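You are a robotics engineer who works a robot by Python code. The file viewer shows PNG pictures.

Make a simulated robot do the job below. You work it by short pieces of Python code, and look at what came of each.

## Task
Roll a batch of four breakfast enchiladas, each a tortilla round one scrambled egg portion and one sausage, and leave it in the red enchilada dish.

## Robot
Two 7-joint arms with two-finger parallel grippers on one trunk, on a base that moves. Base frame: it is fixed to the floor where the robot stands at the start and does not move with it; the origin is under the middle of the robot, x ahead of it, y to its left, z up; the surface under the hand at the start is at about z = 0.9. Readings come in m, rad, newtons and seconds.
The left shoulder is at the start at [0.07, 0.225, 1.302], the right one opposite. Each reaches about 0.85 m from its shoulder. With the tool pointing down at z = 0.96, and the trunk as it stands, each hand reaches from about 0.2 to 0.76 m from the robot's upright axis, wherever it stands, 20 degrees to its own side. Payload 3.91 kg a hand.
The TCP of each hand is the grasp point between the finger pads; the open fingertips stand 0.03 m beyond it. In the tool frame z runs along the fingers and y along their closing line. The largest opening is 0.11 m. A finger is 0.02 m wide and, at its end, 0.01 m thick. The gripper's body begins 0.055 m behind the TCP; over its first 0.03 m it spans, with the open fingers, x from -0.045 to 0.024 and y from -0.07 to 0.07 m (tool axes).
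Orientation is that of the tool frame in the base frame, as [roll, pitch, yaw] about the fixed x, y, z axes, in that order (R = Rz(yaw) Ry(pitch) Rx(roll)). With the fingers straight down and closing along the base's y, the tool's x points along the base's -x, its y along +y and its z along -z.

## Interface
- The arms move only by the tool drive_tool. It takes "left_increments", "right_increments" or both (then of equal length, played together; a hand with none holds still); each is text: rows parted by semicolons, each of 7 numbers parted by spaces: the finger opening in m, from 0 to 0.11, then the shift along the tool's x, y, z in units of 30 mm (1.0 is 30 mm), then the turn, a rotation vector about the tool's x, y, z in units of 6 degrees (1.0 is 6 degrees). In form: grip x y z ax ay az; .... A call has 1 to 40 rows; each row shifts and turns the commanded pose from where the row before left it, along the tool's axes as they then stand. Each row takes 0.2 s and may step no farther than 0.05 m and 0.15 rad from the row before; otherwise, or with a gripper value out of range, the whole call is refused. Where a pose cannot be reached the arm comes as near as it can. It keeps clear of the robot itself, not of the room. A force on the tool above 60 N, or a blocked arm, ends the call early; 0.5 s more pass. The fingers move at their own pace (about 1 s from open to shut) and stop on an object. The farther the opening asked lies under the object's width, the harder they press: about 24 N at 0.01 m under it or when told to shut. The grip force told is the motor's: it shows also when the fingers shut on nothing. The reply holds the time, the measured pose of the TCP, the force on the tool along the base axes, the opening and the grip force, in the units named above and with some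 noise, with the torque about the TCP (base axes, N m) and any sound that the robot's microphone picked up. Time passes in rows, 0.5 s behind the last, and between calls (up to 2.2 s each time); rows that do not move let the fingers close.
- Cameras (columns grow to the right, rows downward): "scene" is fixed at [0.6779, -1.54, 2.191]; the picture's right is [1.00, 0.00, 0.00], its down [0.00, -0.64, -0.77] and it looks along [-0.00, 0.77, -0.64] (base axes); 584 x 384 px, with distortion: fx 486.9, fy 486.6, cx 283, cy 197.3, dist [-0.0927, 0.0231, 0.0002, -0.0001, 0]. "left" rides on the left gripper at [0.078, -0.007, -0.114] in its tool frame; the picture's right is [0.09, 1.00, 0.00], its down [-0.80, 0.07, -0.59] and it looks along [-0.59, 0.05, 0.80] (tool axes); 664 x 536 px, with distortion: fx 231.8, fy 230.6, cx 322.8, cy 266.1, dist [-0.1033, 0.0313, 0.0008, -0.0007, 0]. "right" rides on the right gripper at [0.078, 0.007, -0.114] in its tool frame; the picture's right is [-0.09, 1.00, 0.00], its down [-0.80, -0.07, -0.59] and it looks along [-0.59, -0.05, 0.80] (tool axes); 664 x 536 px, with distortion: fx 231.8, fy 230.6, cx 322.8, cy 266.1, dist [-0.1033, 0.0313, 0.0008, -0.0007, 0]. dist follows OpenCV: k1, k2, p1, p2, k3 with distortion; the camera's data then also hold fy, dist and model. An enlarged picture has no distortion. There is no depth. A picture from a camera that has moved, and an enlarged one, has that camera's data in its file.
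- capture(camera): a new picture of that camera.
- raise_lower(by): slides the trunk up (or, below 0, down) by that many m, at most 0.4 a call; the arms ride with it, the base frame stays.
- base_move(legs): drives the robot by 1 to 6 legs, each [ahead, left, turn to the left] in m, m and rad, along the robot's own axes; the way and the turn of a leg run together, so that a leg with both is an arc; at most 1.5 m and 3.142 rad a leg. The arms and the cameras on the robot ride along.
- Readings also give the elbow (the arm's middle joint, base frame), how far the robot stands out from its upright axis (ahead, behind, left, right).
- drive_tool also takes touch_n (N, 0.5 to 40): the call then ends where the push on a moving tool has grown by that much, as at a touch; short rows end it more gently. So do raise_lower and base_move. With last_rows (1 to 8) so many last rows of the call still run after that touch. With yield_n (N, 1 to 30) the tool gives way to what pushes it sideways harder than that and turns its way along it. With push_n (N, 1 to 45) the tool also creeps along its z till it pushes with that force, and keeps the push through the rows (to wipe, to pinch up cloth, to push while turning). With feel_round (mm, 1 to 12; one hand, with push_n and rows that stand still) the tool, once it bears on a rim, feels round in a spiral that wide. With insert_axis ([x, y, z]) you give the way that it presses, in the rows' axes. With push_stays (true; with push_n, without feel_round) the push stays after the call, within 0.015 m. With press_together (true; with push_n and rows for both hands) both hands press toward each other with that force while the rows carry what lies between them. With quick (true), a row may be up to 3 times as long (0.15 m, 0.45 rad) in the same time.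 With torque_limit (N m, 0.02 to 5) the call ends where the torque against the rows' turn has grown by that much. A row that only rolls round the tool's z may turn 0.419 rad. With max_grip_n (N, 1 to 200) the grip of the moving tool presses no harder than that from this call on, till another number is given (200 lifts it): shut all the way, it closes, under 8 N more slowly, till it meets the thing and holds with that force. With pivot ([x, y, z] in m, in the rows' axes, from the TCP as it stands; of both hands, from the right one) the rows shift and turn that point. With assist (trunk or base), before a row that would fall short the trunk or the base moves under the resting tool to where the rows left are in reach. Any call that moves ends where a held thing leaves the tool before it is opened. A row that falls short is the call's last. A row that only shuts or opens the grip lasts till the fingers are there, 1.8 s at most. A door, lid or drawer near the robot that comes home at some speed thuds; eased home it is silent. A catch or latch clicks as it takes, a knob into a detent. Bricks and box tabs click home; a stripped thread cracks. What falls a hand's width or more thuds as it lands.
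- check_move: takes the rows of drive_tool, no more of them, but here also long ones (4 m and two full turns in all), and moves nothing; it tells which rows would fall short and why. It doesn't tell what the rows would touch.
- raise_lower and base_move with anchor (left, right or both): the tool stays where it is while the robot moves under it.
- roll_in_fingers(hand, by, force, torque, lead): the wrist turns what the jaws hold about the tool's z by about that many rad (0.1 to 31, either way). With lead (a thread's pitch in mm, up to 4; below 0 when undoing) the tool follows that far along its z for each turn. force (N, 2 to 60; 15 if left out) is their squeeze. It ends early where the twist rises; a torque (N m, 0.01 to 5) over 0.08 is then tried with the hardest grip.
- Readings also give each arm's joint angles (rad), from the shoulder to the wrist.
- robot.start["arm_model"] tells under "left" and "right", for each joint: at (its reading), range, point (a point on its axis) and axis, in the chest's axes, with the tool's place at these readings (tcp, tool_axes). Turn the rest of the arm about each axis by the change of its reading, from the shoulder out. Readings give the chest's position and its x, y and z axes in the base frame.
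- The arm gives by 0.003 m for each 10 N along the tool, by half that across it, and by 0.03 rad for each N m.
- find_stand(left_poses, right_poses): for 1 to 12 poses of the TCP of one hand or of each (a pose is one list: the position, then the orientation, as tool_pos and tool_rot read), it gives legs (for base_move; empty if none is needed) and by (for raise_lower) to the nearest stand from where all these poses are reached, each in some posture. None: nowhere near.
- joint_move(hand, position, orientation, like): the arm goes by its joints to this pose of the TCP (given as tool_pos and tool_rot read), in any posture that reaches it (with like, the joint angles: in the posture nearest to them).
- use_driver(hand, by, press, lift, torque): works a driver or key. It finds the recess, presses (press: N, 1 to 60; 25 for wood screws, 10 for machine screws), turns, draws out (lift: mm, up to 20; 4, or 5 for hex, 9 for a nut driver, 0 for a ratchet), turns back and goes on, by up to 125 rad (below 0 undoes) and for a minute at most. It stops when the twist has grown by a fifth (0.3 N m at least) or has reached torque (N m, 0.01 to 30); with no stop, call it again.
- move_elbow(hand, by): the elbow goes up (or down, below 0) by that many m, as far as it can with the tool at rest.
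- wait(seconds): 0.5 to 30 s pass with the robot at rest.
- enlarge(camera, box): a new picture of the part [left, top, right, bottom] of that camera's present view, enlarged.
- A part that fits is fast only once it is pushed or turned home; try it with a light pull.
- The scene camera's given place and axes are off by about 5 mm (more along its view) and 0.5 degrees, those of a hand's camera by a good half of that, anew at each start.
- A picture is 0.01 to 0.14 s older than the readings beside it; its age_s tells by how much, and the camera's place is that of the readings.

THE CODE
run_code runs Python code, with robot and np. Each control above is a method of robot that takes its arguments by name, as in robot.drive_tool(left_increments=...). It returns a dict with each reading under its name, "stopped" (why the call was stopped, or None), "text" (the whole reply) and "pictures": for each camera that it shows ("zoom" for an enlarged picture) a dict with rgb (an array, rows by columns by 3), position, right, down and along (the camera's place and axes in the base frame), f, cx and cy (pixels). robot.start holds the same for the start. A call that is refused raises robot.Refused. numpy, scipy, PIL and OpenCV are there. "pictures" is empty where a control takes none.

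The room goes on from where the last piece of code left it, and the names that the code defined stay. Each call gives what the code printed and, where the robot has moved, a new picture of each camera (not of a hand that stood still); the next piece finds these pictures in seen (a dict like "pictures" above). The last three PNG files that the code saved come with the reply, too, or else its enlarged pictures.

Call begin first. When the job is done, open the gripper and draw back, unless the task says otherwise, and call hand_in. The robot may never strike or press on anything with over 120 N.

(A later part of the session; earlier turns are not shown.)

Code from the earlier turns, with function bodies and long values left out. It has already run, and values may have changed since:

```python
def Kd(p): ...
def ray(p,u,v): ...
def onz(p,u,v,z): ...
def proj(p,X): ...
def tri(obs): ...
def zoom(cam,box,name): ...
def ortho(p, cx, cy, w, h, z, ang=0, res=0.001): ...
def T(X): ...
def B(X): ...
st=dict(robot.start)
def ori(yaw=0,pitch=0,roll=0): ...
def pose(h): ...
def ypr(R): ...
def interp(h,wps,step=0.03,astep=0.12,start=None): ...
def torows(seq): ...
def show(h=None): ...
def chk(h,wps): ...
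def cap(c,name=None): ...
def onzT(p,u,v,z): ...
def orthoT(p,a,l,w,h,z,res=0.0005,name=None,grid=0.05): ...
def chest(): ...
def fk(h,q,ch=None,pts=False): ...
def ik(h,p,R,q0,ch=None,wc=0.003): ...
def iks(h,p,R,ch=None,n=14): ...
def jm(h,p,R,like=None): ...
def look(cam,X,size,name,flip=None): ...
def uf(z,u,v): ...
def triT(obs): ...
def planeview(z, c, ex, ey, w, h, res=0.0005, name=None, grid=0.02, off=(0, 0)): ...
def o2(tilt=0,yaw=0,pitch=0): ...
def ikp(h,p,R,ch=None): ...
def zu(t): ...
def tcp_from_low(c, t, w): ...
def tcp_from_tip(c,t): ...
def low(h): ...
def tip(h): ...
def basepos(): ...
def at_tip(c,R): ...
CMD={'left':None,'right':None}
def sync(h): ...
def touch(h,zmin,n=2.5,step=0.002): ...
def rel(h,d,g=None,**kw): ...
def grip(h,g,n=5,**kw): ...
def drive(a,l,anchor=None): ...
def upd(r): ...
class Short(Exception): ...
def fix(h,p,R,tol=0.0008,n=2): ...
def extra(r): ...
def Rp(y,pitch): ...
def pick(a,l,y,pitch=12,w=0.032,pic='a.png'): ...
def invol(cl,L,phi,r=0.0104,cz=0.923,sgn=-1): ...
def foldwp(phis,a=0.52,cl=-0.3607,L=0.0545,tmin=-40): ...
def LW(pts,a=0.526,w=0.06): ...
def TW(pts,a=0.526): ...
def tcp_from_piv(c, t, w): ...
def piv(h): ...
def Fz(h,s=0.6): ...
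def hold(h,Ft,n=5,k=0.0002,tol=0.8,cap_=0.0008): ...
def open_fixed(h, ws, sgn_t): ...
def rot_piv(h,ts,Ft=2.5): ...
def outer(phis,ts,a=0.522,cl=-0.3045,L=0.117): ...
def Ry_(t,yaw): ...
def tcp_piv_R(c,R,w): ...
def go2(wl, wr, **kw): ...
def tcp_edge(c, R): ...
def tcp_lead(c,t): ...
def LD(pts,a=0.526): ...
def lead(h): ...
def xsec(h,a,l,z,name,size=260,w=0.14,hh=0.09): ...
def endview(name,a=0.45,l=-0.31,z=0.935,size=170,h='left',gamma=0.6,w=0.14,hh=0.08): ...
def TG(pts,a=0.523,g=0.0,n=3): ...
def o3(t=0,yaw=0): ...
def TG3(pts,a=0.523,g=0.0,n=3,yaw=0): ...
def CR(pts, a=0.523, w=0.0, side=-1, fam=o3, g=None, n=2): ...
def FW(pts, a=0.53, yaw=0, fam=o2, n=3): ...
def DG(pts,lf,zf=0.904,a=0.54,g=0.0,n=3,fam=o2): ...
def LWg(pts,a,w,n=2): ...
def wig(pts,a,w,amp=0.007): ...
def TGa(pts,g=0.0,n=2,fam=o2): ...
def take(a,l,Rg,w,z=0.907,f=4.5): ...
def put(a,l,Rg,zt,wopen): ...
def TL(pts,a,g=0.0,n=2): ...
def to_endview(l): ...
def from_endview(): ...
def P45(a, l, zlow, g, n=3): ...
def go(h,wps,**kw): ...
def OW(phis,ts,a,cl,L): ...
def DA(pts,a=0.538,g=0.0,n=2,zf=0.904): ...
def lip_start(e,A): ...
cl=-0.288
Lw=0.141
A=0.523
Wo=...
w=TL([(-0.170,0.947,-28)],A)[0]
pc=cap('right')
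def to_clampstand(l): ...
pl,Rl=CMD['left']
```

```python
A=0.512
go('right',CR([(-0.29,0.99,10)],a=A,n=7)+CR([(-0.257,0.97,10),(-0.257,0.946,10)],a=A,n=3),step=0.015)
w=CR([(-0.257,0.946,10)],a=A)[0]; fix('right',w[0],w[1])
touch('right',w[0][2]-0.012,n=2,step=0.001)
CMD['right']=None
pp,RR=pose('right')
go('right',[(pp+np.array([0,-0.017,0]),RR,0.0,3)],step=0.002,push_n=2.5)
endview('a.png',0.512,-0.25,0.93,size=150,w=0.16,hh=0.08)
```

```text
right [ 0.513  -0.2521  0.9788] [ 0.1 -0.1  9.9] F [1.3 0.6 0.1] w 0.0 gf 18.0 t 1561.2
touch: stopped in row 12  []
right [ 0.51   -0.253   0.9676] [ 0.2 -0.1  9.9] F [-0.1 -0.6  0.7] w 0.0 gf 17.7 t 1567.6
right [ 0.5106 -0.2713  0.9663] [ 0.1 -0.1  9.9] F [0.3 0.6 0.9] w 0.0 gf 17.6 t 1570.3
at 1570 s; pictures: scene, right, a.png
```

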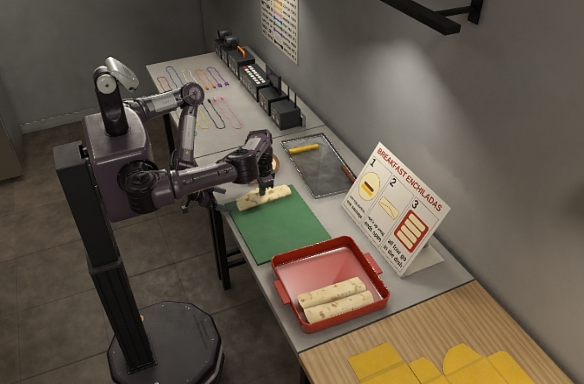

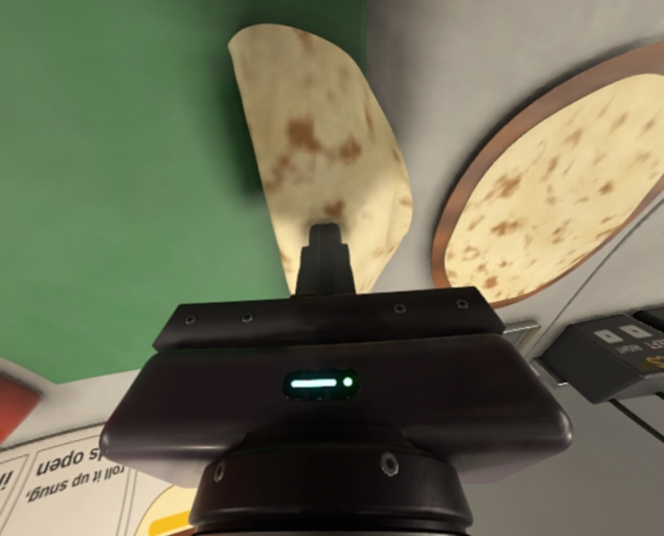

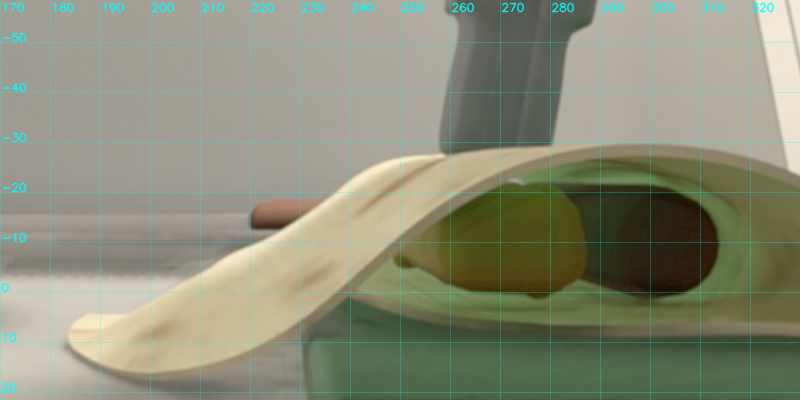

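```python
CMD['right']=None
go('right',CR([(-0.275,0.945,10),(-0.259,0.945,10),(-0.259,0.941,10)],a=A,n=2),step=0.005)
endview('a.png',0.512,-0.23,0.925,size=130,w=0.14,hh=0.07)
touch('right',CR([(-0.259,0.933,10)],a=A)[0][0][2],n=2,step=0.001)
CMD['right']=None
pp,RR=pose('right')
go('right',[(pp+np.array([0,-0.016,0]),RR,0.0,3)],step=0.002,push_n=2.5)
CMD['right']=None
go('right',CR([(-0.275,0.95,10),(-0.29,1.0,5)],a=A,n=2),step=0.01)
endview('b.png',0.52,-0.23,0.925,size=130,w=0.14,hh=0.07)
pc=cap('right'); orthoT(pc,0.49,-0.25,0.18,0.22,0.912,res=0.0004,name='c.png',grid=0.02)
```

```text
right [ 0.5131 -0.2521  0.9725] [ 0.1 -0.1  9.8] F [ 0.6  0.3 -0.3] w 0.0 gf 17.6 t 1572.9
touch: stopped in row 7 ( []
right [ 0.512  -0.2533  0.9684] [ 0.1 -0.1  9.8] F [ 0.2 -0.5 -0.5] w 0.0 gf 17.8 t 1575.4
right [ 0.5115 -0.2667  0.9674] [ 0.1 -0.   9.9] F [0.5 0.1 2.2] w 0.0 gf 18.4 t 1578.0
right [ 0.5122 -0.2824  1.0314] [ 0.  -0.1  5.5] F [-0.5  0.1 -0.4] w 0.0 gf 18.0 t 1580.8
at 1581 s; pictures: scene, right, a.png, b.png, c.png
```

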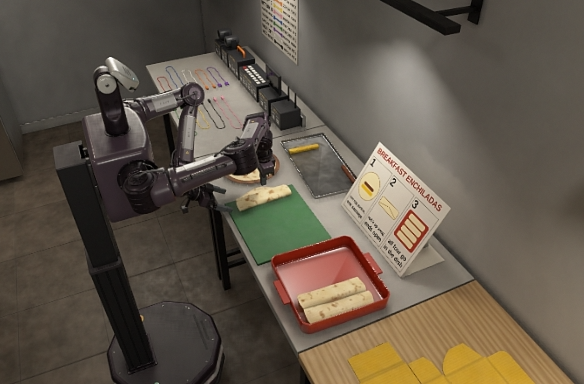

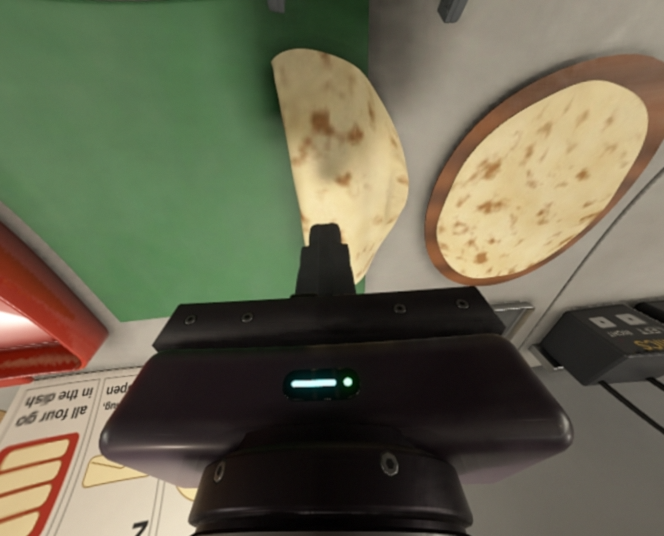

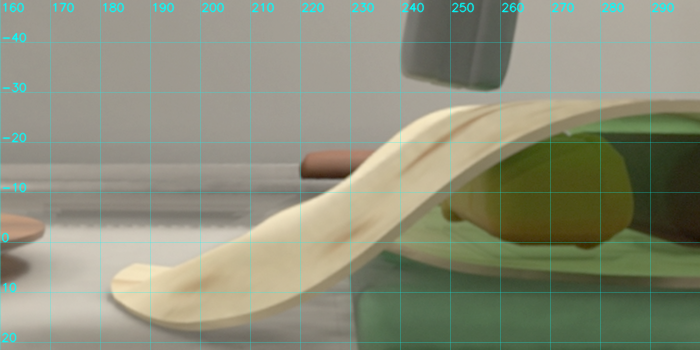

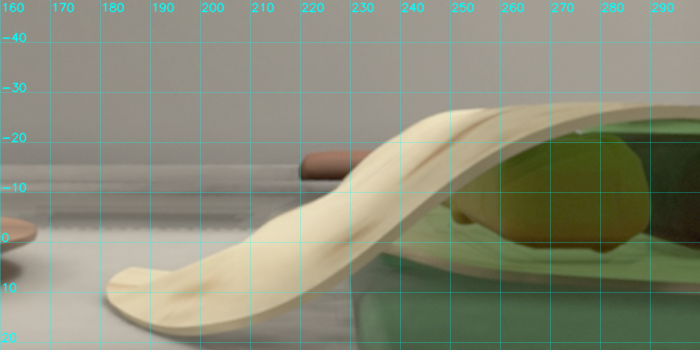

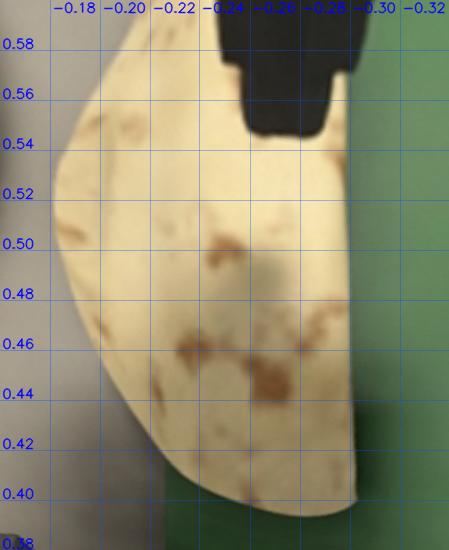

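```python
from_endview()
pr=np.array([0.52,-0.36,1.06])
go('right',[(pr,o3(0),0.04,2)]+[(pr,ori(y),0.04,1) for y in [45,90,135,179.9]]+[(np.array([0.42,-0.48,1.06]),o2(0),0.04,2)],astep=0.14)
drive(0.09,-0.03)
go('left',[(np.array([0.45,0.22,1.0]),o2(-30),0.11,2)])
A=0.522
for tm in [-55,-50,-45]:
    print(tm); c=chk('right',[(np.array([A,-0.19,1.03]),o2(-8),0.04,2)]+LWg([(-0.174,0.902,-8),(-0.186,0.902,-8),(-0.195,0.93,-35),(-0.205,0.95,tm),(-0.225,0.96,tm)],A,0.04))
```

```text
left [ 0.4313 -0.0708  1.0704] [179.8   0.2  -0.2] F [-0.  -0.1  0.2] w 0.0596 gf 0.0 t 1590.2
right [ 0.4207 -0.4824  1.0606] [179.8  -0.2  -0.2] F [-0.3 -0.3  0.3] w 0.0399 gf 0.2 t 1597.4
None [] (array([ 0.0868, -0.0344]), 0.0020000000000000018)
left [0.5475 0.2058 1.0696] [-179.8    0.2   -0.1] F [-0.1  0.2  0.6] w 0.0596 gf 0.1 t 1599.9
right [ 0.5368 -0.2053  1.0601] [180.   -0.    0.1] F [-0.8  0.1  0.4] w 0.0399 gf 0.1 t 1599.9
left [0.4506 0.2204 1.0025] [-179.7   -0.2   30. ] F [-0.2  1.   0.1] w 0.1095 gf 0.1 t 1601.9
-55
right hand would fall short: row 10, 11, 12 (row 10: joint 3, 5 at its end (1 is at the shoulder); short by 0.003 m and 0.052 rad; the last pose is in reach with the trunk moved by -0.05 m; with assist the robot looks for a place from which the rows are in reach)
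-50
every row is in reach
-45
every row is in reach
at 1602 s; pictures: scene, right, left
```

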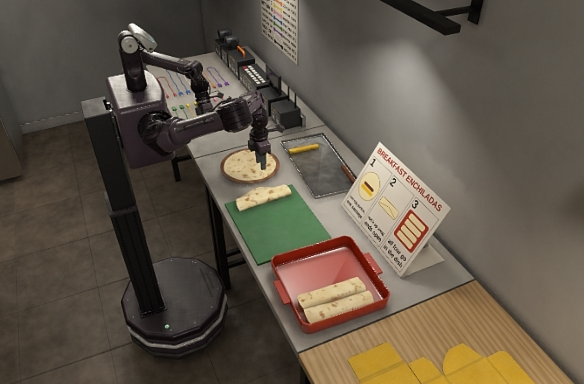

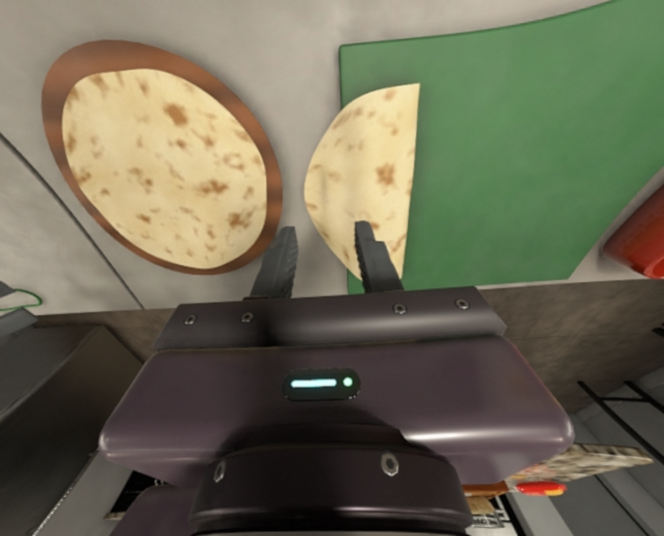

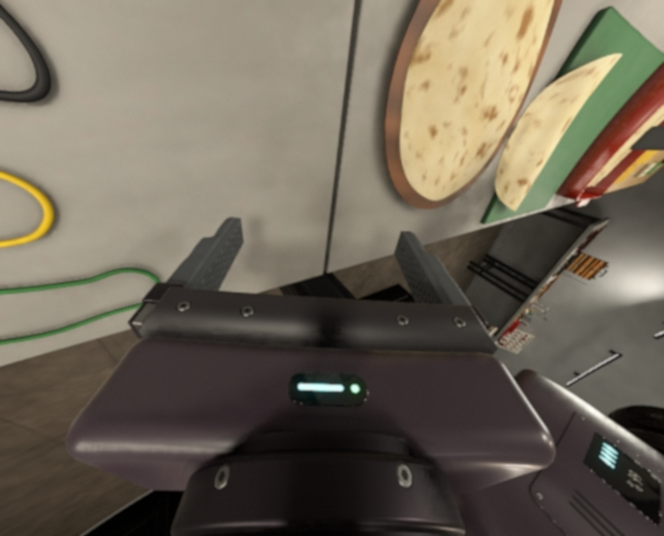

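```python
go('right',TL([(-0.235,0.99,0)],0.512,n=7)+TL([(-0.235,0.945,0)],0.512),step=0.015)
w=TL([(-0.235,0.942,0)],0.512)[0]; fix('right',w[0],w[1])
go('right',TL([(-0.235,0.926,0),(-0.266,0.926,0)],0.512),step=0.003,touch_n=4)
go('right',TL([(-0.262,0.935,0),(-0.25,0.97,0)],0.512)+[(np.array([0.50,-0.19,1.03]),o2(-20),0.075,3)],step=0.012)
pc=cap('right'); orthoT(pc,0.52,-0.25,0.18,0.24,0.912,res=0.0004,name='a.png',grid=0.02)
look('left',np.array([0.52,-0.215,0.912]),70,'b.png')
```

```text
right [ 0.5151 -0.2341  0.9743] [180.   -0.1   0.1] F [-0.7 -0.3  0.3] w 0.0 gf 18.7 t 1605.5
right [ 0.5114 -0.2677  0.9556] [180.    0.2  -0.7] F [-0.1  0.3  0.3] w 0.0 gf 18.8 t 1612.0
right [ 0.4999 -0.1907  1.0302] [179.8   0.2  19.5] F [ 0.2 -0.6 -0.8] w 0.0757 gf 0.1 t 1614.9
at 1615 s; pictures: scene, right, a.png, b.png
```

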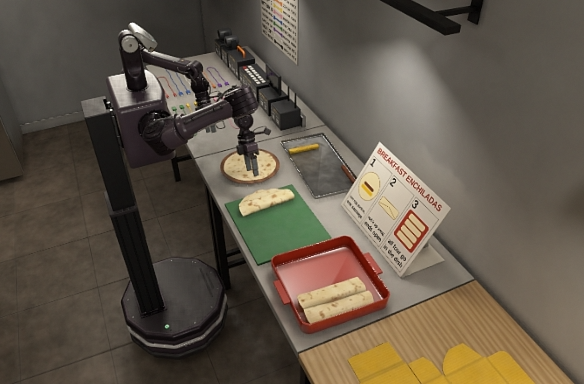

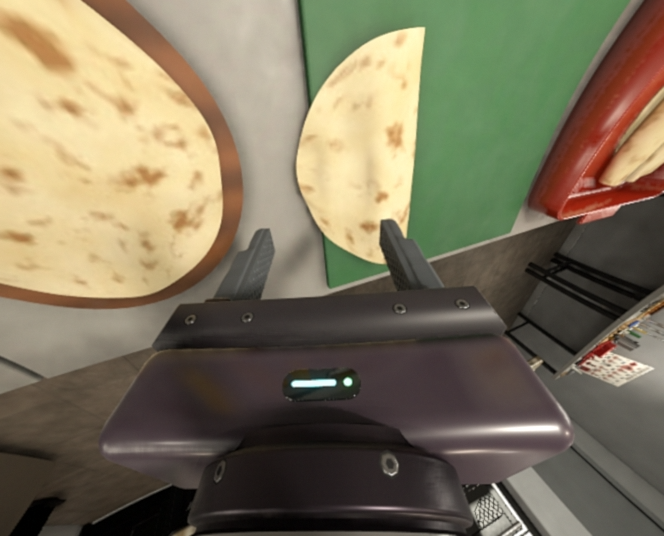

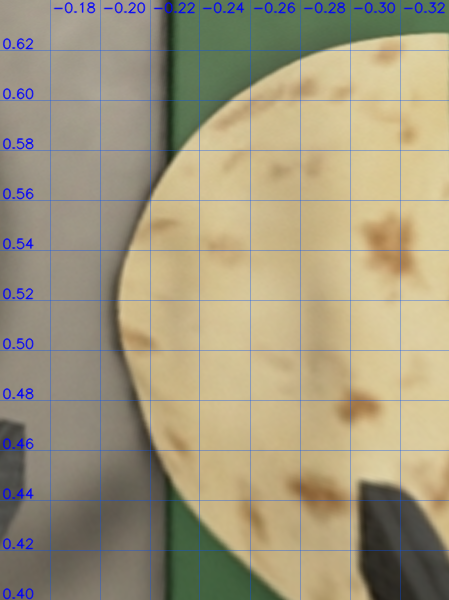

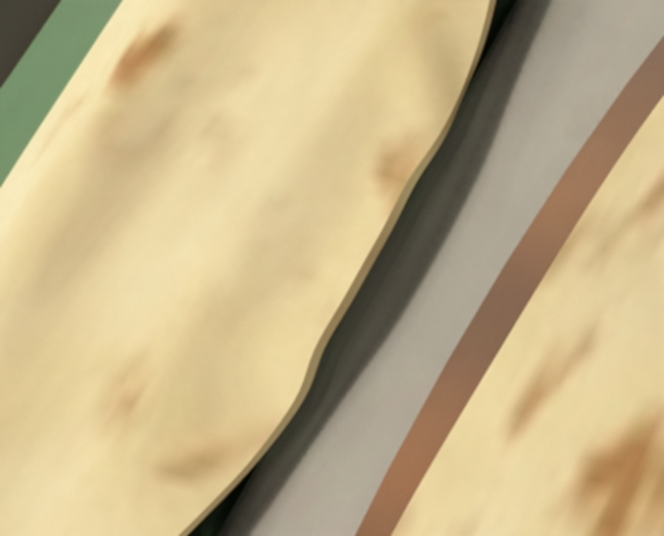

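```python
e=-0.207; A=0.517; wo=0.07
go('right',LWg([(e+0.014,0.95,-40),(e+0.011,0.9105,-40)],A,wo),step=0.015)
w=LWg([(e+0.011,0.9095,-40)],A,wo)[0]; fix('right',w[0],w[1]); print(low('right'))
go('right',LWg([(e-0.004,0.9095,-40),(e-0.007,0.913,-42),(e-0.009,0.918,-46),(e-0.011,0.925,-50)],A,wo),step=0.002,astep=0.05,touch_n=3)
look('right',np.array([A,e-0.01,0.922]),110,'a.png')
go('right',LWg([(e-0.015,0.933,-50),(e-0.021,0.941,-50),(e-0.028,0.947,-50)],A,wo),step=0.002,astep=0.05,touch_n=3)
look('right',np.array([A,e-0.028,0.94]),130,'b.png'); look('left',np.array([A,e-0.03,0.93]),80,'c.png')
```

```text
right [ 0.5158 -0.2046  0.956 ] [179.8   0.2  39.3] F [-1.2 -0.3  0.2] w 0.0698 gf 0.0 t 1616.7
[ 0.5184 -0.1958  0.9089]
right [ 0.5187 -0.2171  0.9702] [179.8   0.2  50.1] F [ 0.  -0.4  0.3] w 0.0698 gf 0.2 t 1622.8
right [ 0.5184 -0.2326  0.9929] [179.8   0.2  50.1] F [ 0.6 -0.3  0.4] w 0.0698 gf 0.1 t 1626.2
at 1626 s; pictures: scene, right, a.png, b.png, c.png
```

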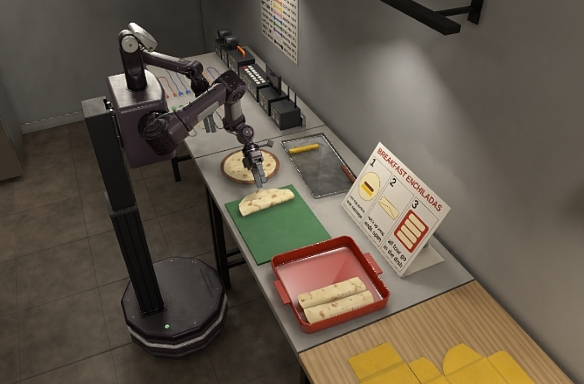

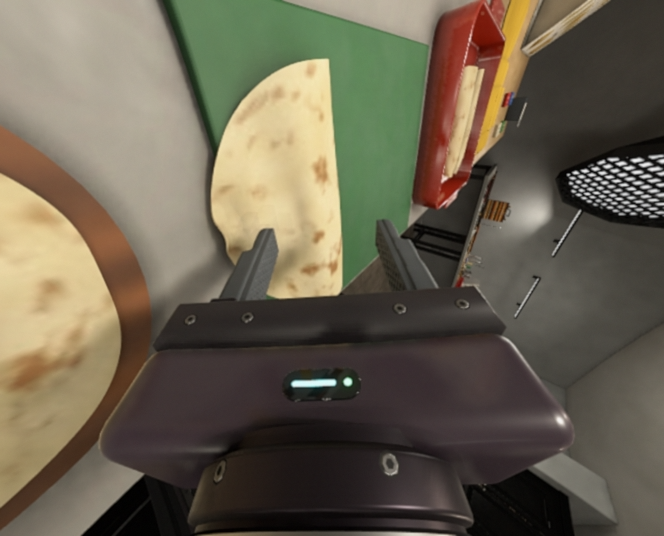

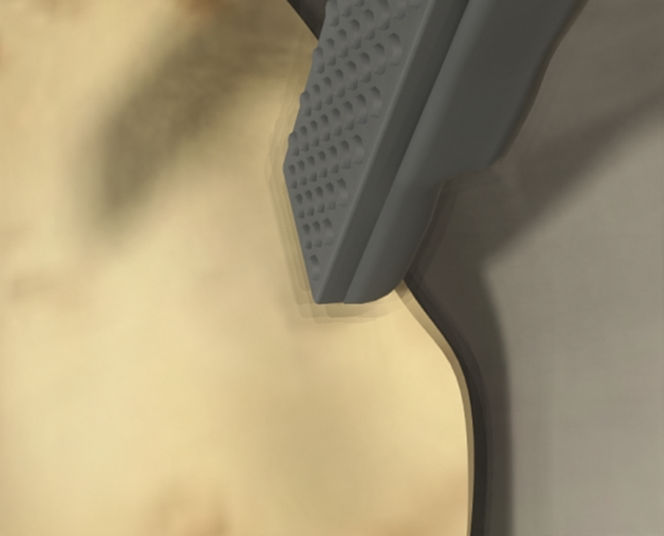

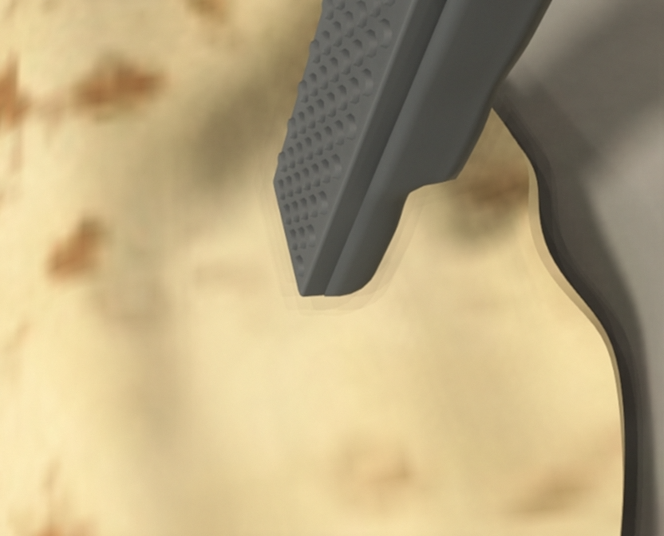

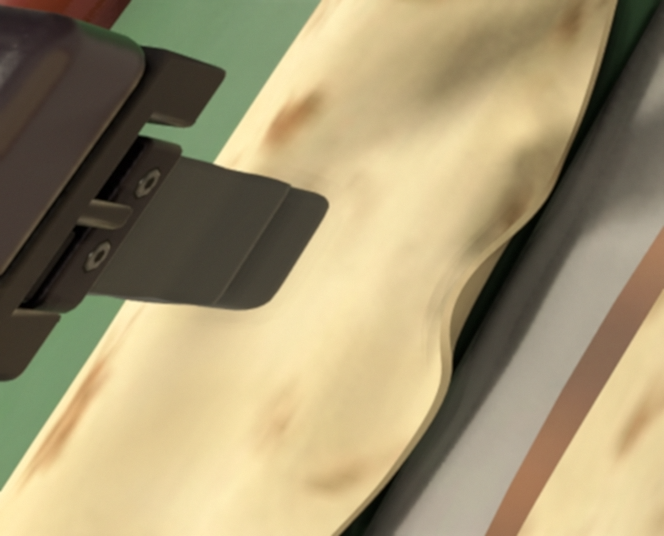

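```python
go('right',[(np.array([0.50,-0.205,1.03]),o2(0),0.10,3)],step=0.015)
pc=cap('right'); orthoT(pc,0.525,-0.215,0.06,0.12,0.908,res=0.0002,name='a.png',grid=0.01)
pz=look('left',np.array([0.525,-0.215,0.908]),80,'c.png')
print(type(pz), T(pc['position']))
if not isinstance(pz,dict): pz=cap('left')
print(T(pz['position']))
orthoT(pz,0.525,-0.215,0.06,0.12,0.908,res=0.0002,name='b.png',grid=0.01)
```

```text
right [ 0.5011 -0.204   1.0285] [-179.9    0.2    0.3] F [-0.7 -0.7  0.3] w 0.1 gf 0.0 t 1628.3
<class 'dict'> [ 0.5783 -0.2105  1.1426]
[0.5285 0.282  1.0961]
at 1628 s; pictures: scene, right, a.png, c.png, b.png
```

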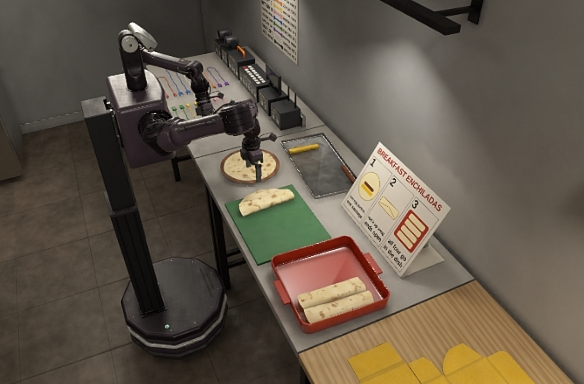

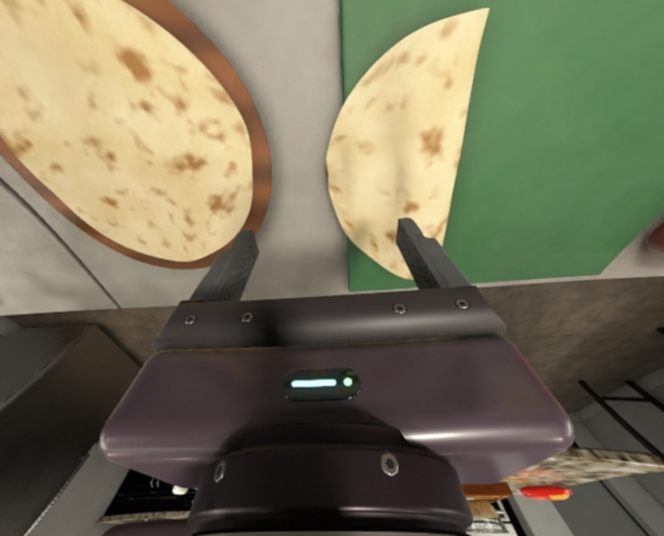

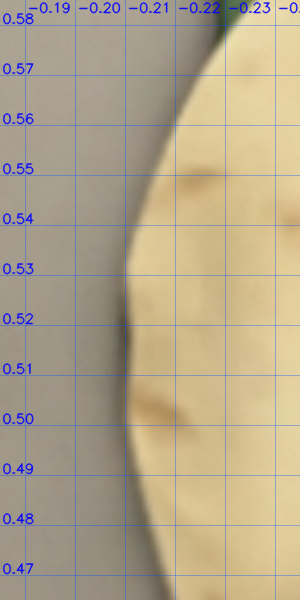

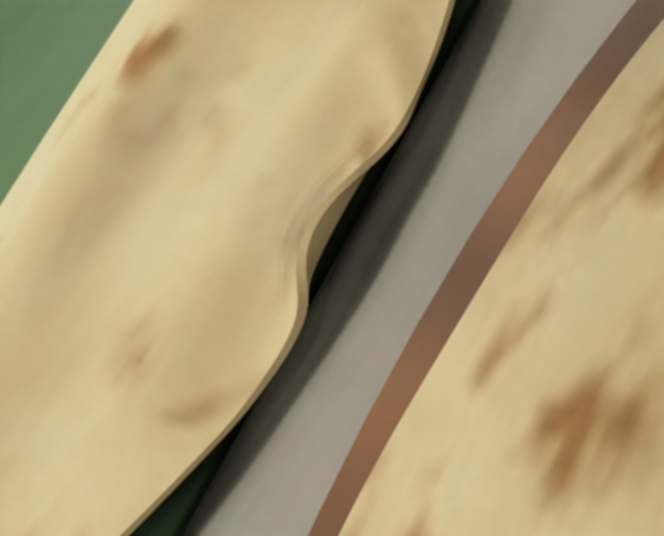

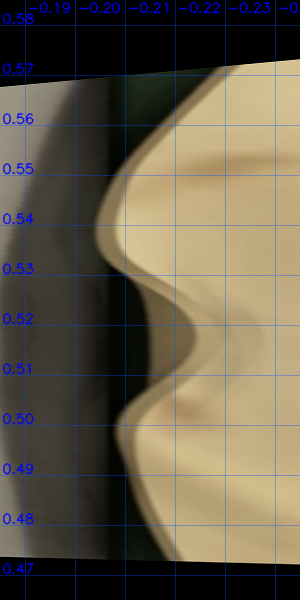

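```python
e=-0.211; A=0.518; wo=0.10
go('right',LWg([(e+0.014,0.95,-28),(e+0.012,0.910,-28)],A,wo),step=0.015)
w=LWg([(e+0.012,0.910,-28)],A,wo)[0]; fix('right',w[0],w[1])
touch('right',w[0][2]-0.010,n=2,step=0.001)
z0=low('right')[2]+0.0008; print(low('right')); CMD['right']=None
go('right',LWg([(e+0.005,z0,-28),(e-0.005,z0,-28),(e-0.007,0.910,-36),(e-0.008,0.916,-44),(e-0.010,0.923,-50)],A,wo),step=0.002,astep=0.05,touch_n=3)
print(low('right'))
look('right',np.array([A,e-0.01,0.922]),110,'a.png'); look('left',np.array([A,e-0.01,0.92]),80,'b.png')
```

```text
right [ 0.5191 -0.2266  0.9595] [179.9   0.1  28.2] F [-0.1  0.7 -0.4] w 0.1 gf 0.1 t 1630.3
touch: stopped in row 9 ( []
right [ 0.5195 -0.2275  0.9557] [179.9  -0.   28. ] F [ 0.8 -0.5  2.6] w 0.0994 gf 0.1 t 1635.4
[ 0.5195 -0.1977  0.9059]
right [ 0.5173 -0.228   0.9793] [-179.7   -0.    50.3] F [-0.5  0.2 -0.2] w 0.0997 gf 0.1 t 1641.7
[ 0.5173 -0.2192  0.9218]
at 1642 s; pictures: scene, right, a.png, b.png
```

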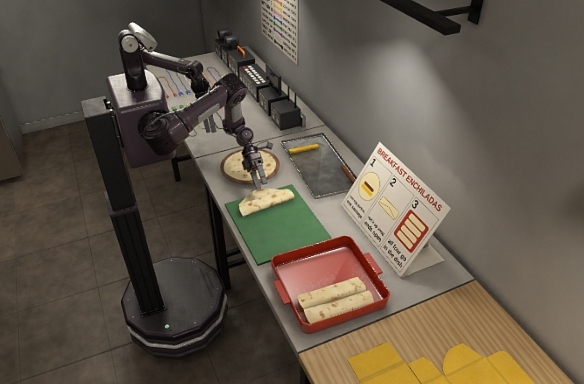

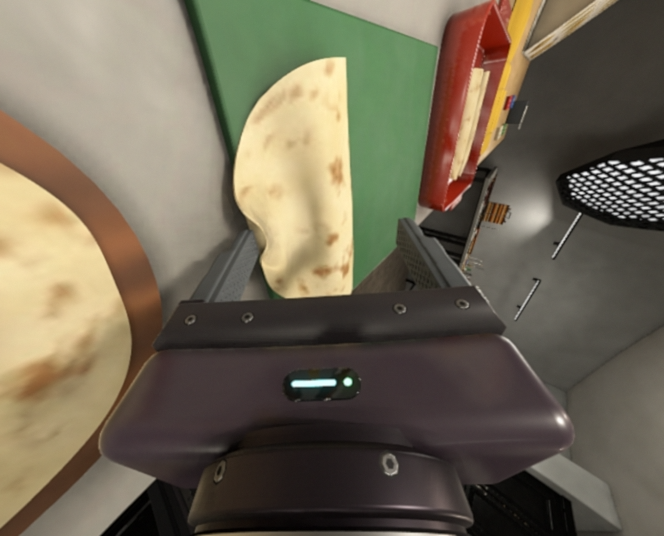

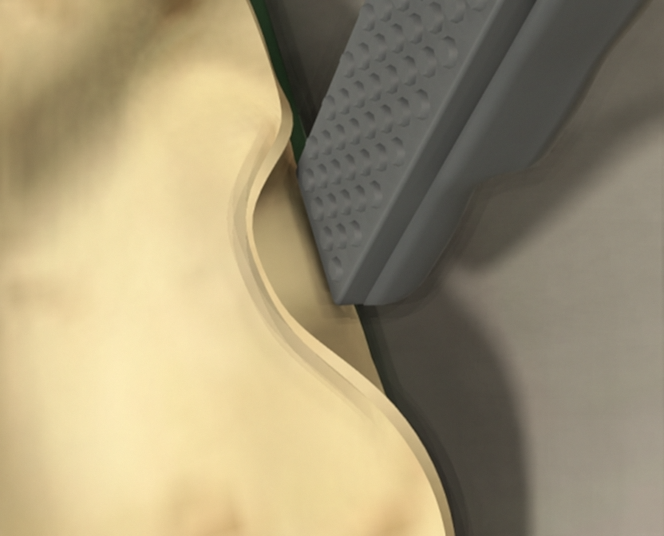

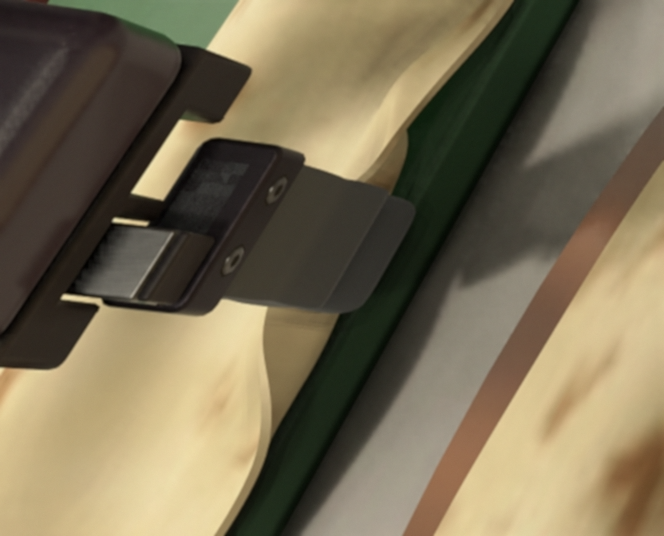

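```python
go('right',LWg([(-0.224,0.930,-50),(-0.229,0.937,-50),(-0.234,0.942,-48)],A,wo),step=0.002,touch_n=3)
look('right',np.array([A,-0.235,0.94]),120,'a.png')
ws=[]
for w_ in [0.08,0.06,0.045,0.032]: ws+=LWg([(-0.234,0.942,-45)],A,w_,n=4)
go('right',ws,step=0.006)
print(low('right'))
look('right',np.array([A,-0.235,0.94]),120,'b.png'); look('left',np.array([A,-0.235,0.93]),80,'c.png')
```

```text
right [ 0.518  -0.2453  0.9981] [-179.7    0.3   48. ] F [-0.6  0.5 -0.4] w 0.0997 gf 0.1 t 1644.8
right [ 0.5185 -0.2251  0.9746] [-179.7   -0.    45. ] F [ 0.9 -0.2 -0.5] w 0.0319 gf 0.1 t 1648.3
[ 0.5185 -0.2351  0.9421]
at 1648 s; pictures: scene, right, a.png, b.png, c.png
```

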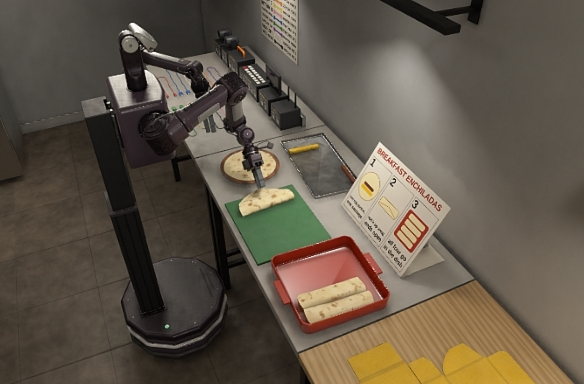

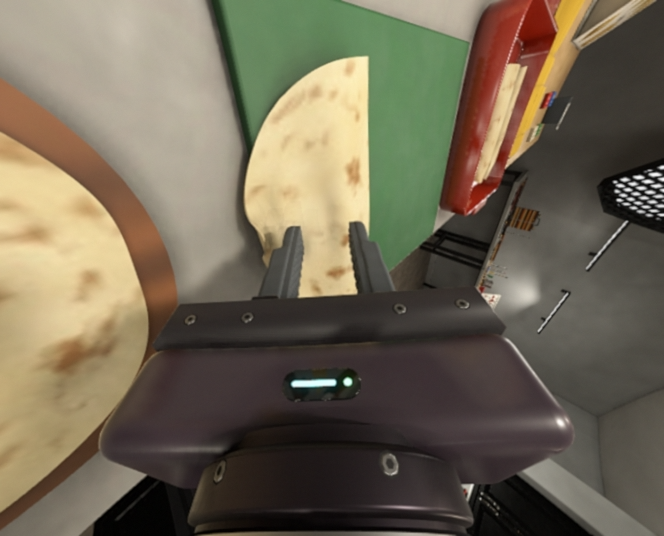

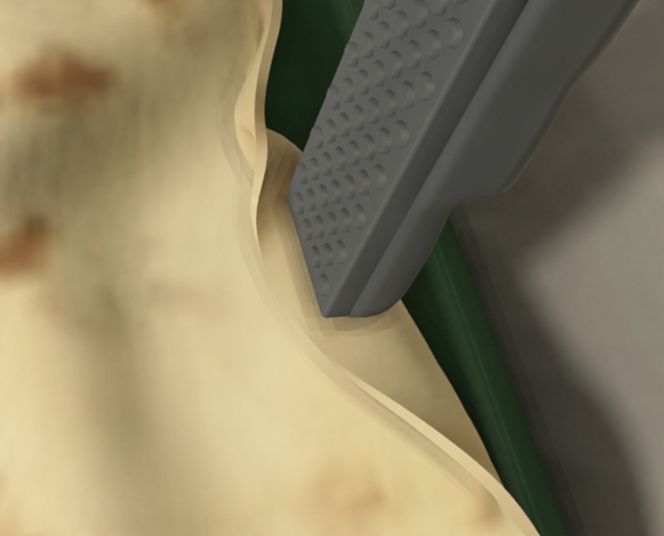

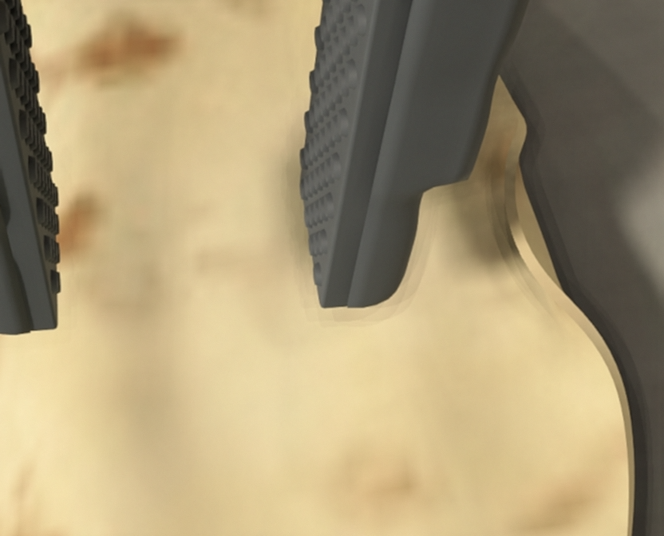

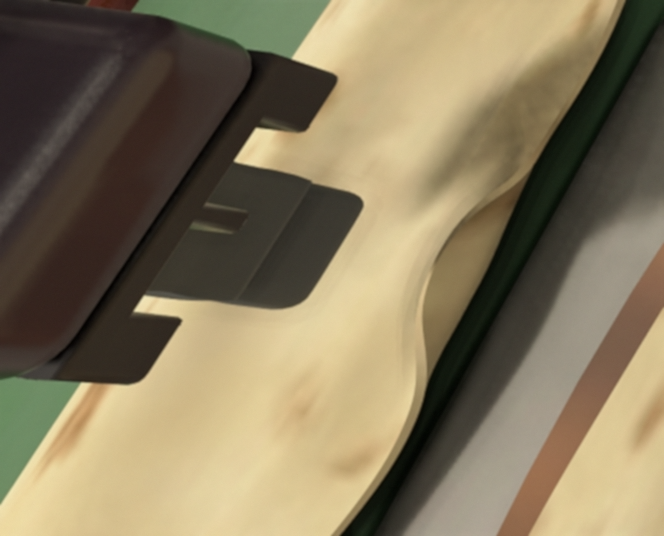

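```python
show('left');show('right');print(basepos())
z=look('left',[0.515,-0.26,0.925],170,'a.png')
z=look('right',[0.515,-0.26,0.925],260,'b.png')
z=look('scene',[0.515,-0.27,0.925],100,'c.png')
```

```text
left [0.45   0.2216 0.9998] [-179.8   -0.    29.7] F [-0.5 -0.3 -0.4] w 0.1095 gf 0.0 t 1648.3
right [ 0.5185 -0.2251  0.9746] [-179.7   -0.    45. ] F [ 0.9 -0.2 -0.5] w 0.0319 gf 0.1 t 1648.3
(array([ 0.0868, -0.0344]), 0.0020000000000000018)
at 1648 s; pictures: a.png, b.png, c.png
```

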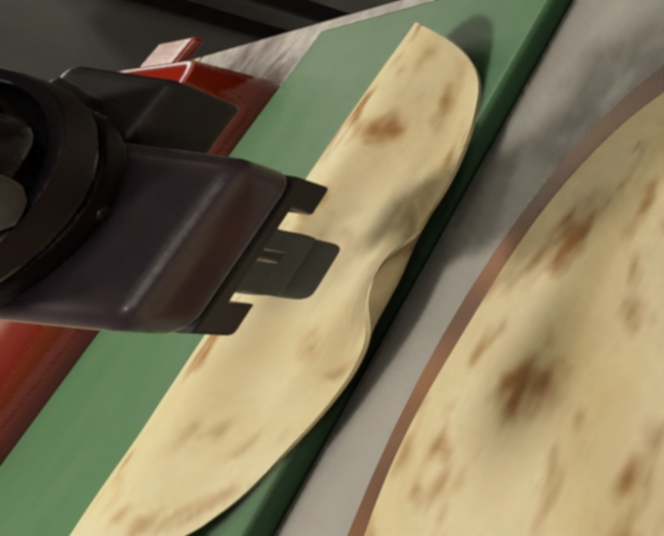

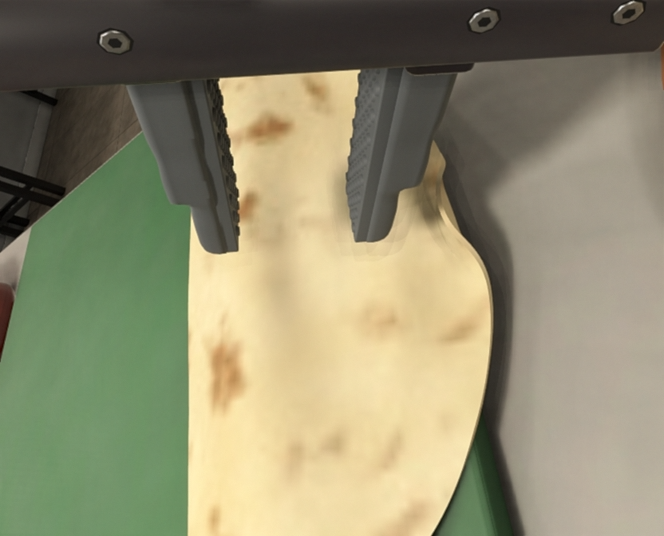

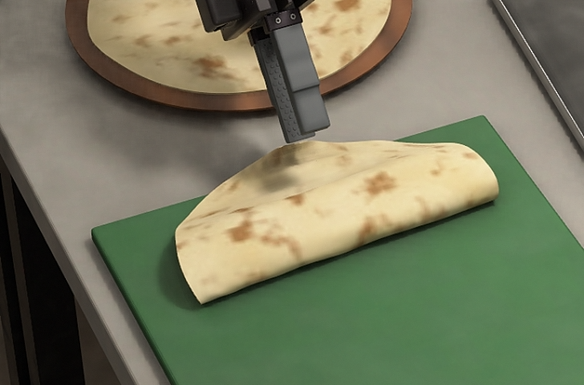

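```python
go('right',[(np.array([0.50,-0.235,1.02]),o2(-20),0.04,2)])
z1=look('left',[0.515,-0.22,0.92],90,'a.png')
z2=look('right',[0.515,-0.22,0.92],200,'b.png')
z3=look('scene',[0.515,-0.23,0.925],60,'c.png')
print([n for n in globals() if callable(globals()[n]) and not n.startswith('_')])
```

```text
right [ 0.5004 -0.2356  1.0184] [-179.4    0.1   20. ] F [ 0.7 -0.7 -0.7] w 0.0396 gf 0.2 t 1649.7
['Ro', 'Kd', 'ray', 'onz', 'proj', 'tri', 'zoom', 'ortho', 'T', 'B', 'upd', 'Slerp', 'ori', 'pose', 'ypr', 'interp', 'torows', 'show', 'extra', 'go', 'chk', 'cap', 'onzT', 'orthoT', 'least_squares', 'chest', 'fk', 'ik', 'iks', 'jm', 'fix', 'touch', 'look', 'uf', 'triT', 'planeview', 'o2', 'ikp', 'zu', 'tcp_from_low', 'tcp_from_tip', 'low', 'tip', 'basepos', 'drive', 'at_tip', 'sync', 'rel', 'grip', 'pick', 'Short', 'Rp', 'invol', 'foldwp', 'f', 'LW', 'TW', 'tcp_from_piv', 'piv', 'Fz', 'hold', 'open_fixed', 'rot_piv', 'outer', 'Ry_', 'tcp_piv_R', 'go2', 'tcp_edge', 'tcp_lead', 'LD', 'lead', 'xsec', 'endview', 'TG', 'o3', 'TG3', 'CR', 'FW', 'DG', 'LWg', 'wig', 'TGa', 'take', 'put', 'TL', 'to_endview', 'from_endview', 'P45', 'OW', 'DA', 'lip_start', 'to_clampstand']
at 1650 s; pictures: scene, right, a.png, b.png, c.png
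```

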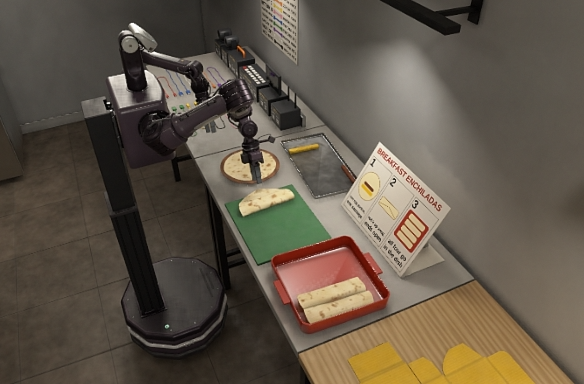

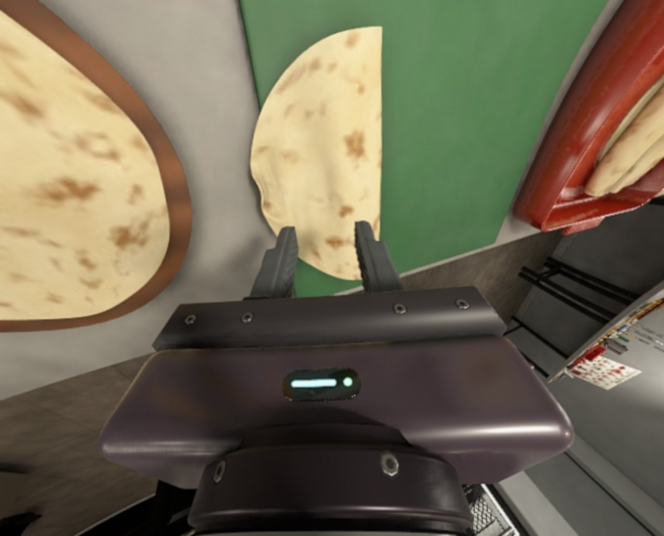

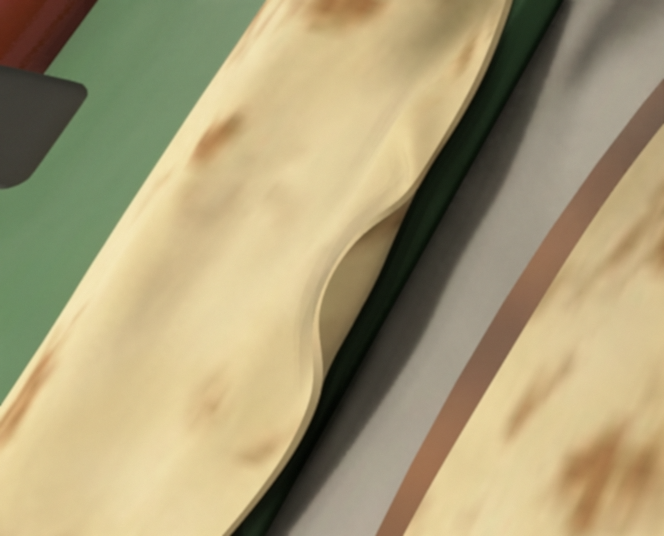

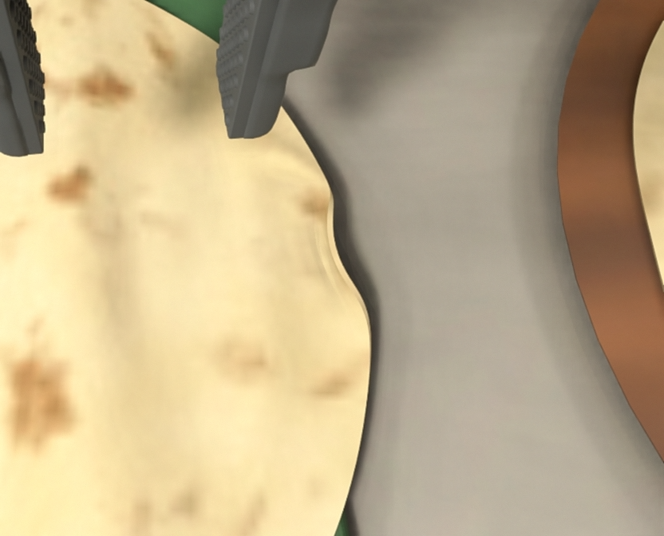

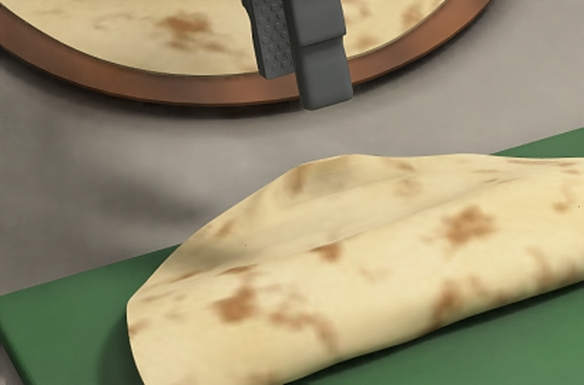

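```python
cL=[(470,90),(440,155),(410,197),(380,222),(350,248),(328,280),(319,320),(321,360),(313,410),(285,465),(240,525)]
cR=[(283,100),(310,140),(328,180),(333,215),(336,245),(350,275),(365,305),(371,345),(368,400),(358,470),(338,530)]
def curve_tri(zA,cA,zB,cB):
    cB=np.array(cB,float); s=np.linspace(0,len(cB)-1,200); cb=np.c_[np.interp(s,np.arange(len(cB)),cB[:,0]),np.interp(s,np.arange(len(cB)),cB[:,1])]
    H,W=zB['rgb'].shape[:2]
    for u,v in cA:
        out=[]
        for z in np.arange(0.90,0.95,0.0005):
            X=onzT(zA,W-1-u,H-1-v,z)
            q=proj(zB,B(X))[0]; q=np.array([W-1-q[0],H-1-q[1]])
            out.append((np.min(np.linalg.norm(cb-q,axis=1)),X))
        d,X=min(out,key=lambda t:t[0]); print((u,v),X.round(4),round(d,1))
curve_tri(z1,cL,z2,cR)
```

```text
(470, 90) [ 0.4739 -0.2166  0.912 ] 1.3
(440, 155) [ 0.489  -0.214   0.9115] 1.5
(410, 197) [ 0.4986 -0.2132  0.913 ] 1.0
(380, 222) [ 0.5046 -0.2134  0.916 ] 1.1
(350, 248) [ 0.5105 -0.2144  0.9185] 0.9
(328, 280) [ 0.5172 -0.2148  0.919 ] 2.2
(319, 320) [ 0.525  -0.2129  0.917 ] 1.7
(321, 360) [ 0.5323 -0.211   0.913 ] 1.7
(313, 410) [ 0.5417 -0.2128  0.9085] 1.7
(285, 465) [ 0.5521 -0.2167  0.9065] 1.2
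(240, 525) [ 0.5635 -0.2221  0.9065] 2.1
at 1650 s; pictures: none, as the robot has not moved
```

```python
A=0.515
go('right',FW([(-0.203,0.945,-0.233,0.961),(-0.203,0.920,-0.233,0.936)],a=A),step=0.015)
w=FW([(-0.203,0.920,-0.233,0.936)],a=A)[0]; fix('right',w[0],w[1])
go('right',FW([(-0.204,0.9060,-0.234,0.9215)],a=A),step=0.003,touch_n=2.5)
print(low('right'))
z1=look('left',[0.515,-0.22,0.92],90,'a.png')
z2=look('right',[0.515,-0.22,0.92],160,'b.png')
```

```text
right [ 0.5163 -0.2037  0.9522] [-179.7    0.2   28.2] F [0.  0.1 0. ] w 0.0342 gf 0.0 t 1651.6
right [ 0.5141 -0.2052  0.9395] [179.8  -0.1  27.2] F [ 0.6 -0.3  2. ] w 0.0337 gf 0.0 t 1655.5
[ 0.5141 -0.2039  0.9051]
at 1656 s; pictures: scene, right, a.png, b.png
```

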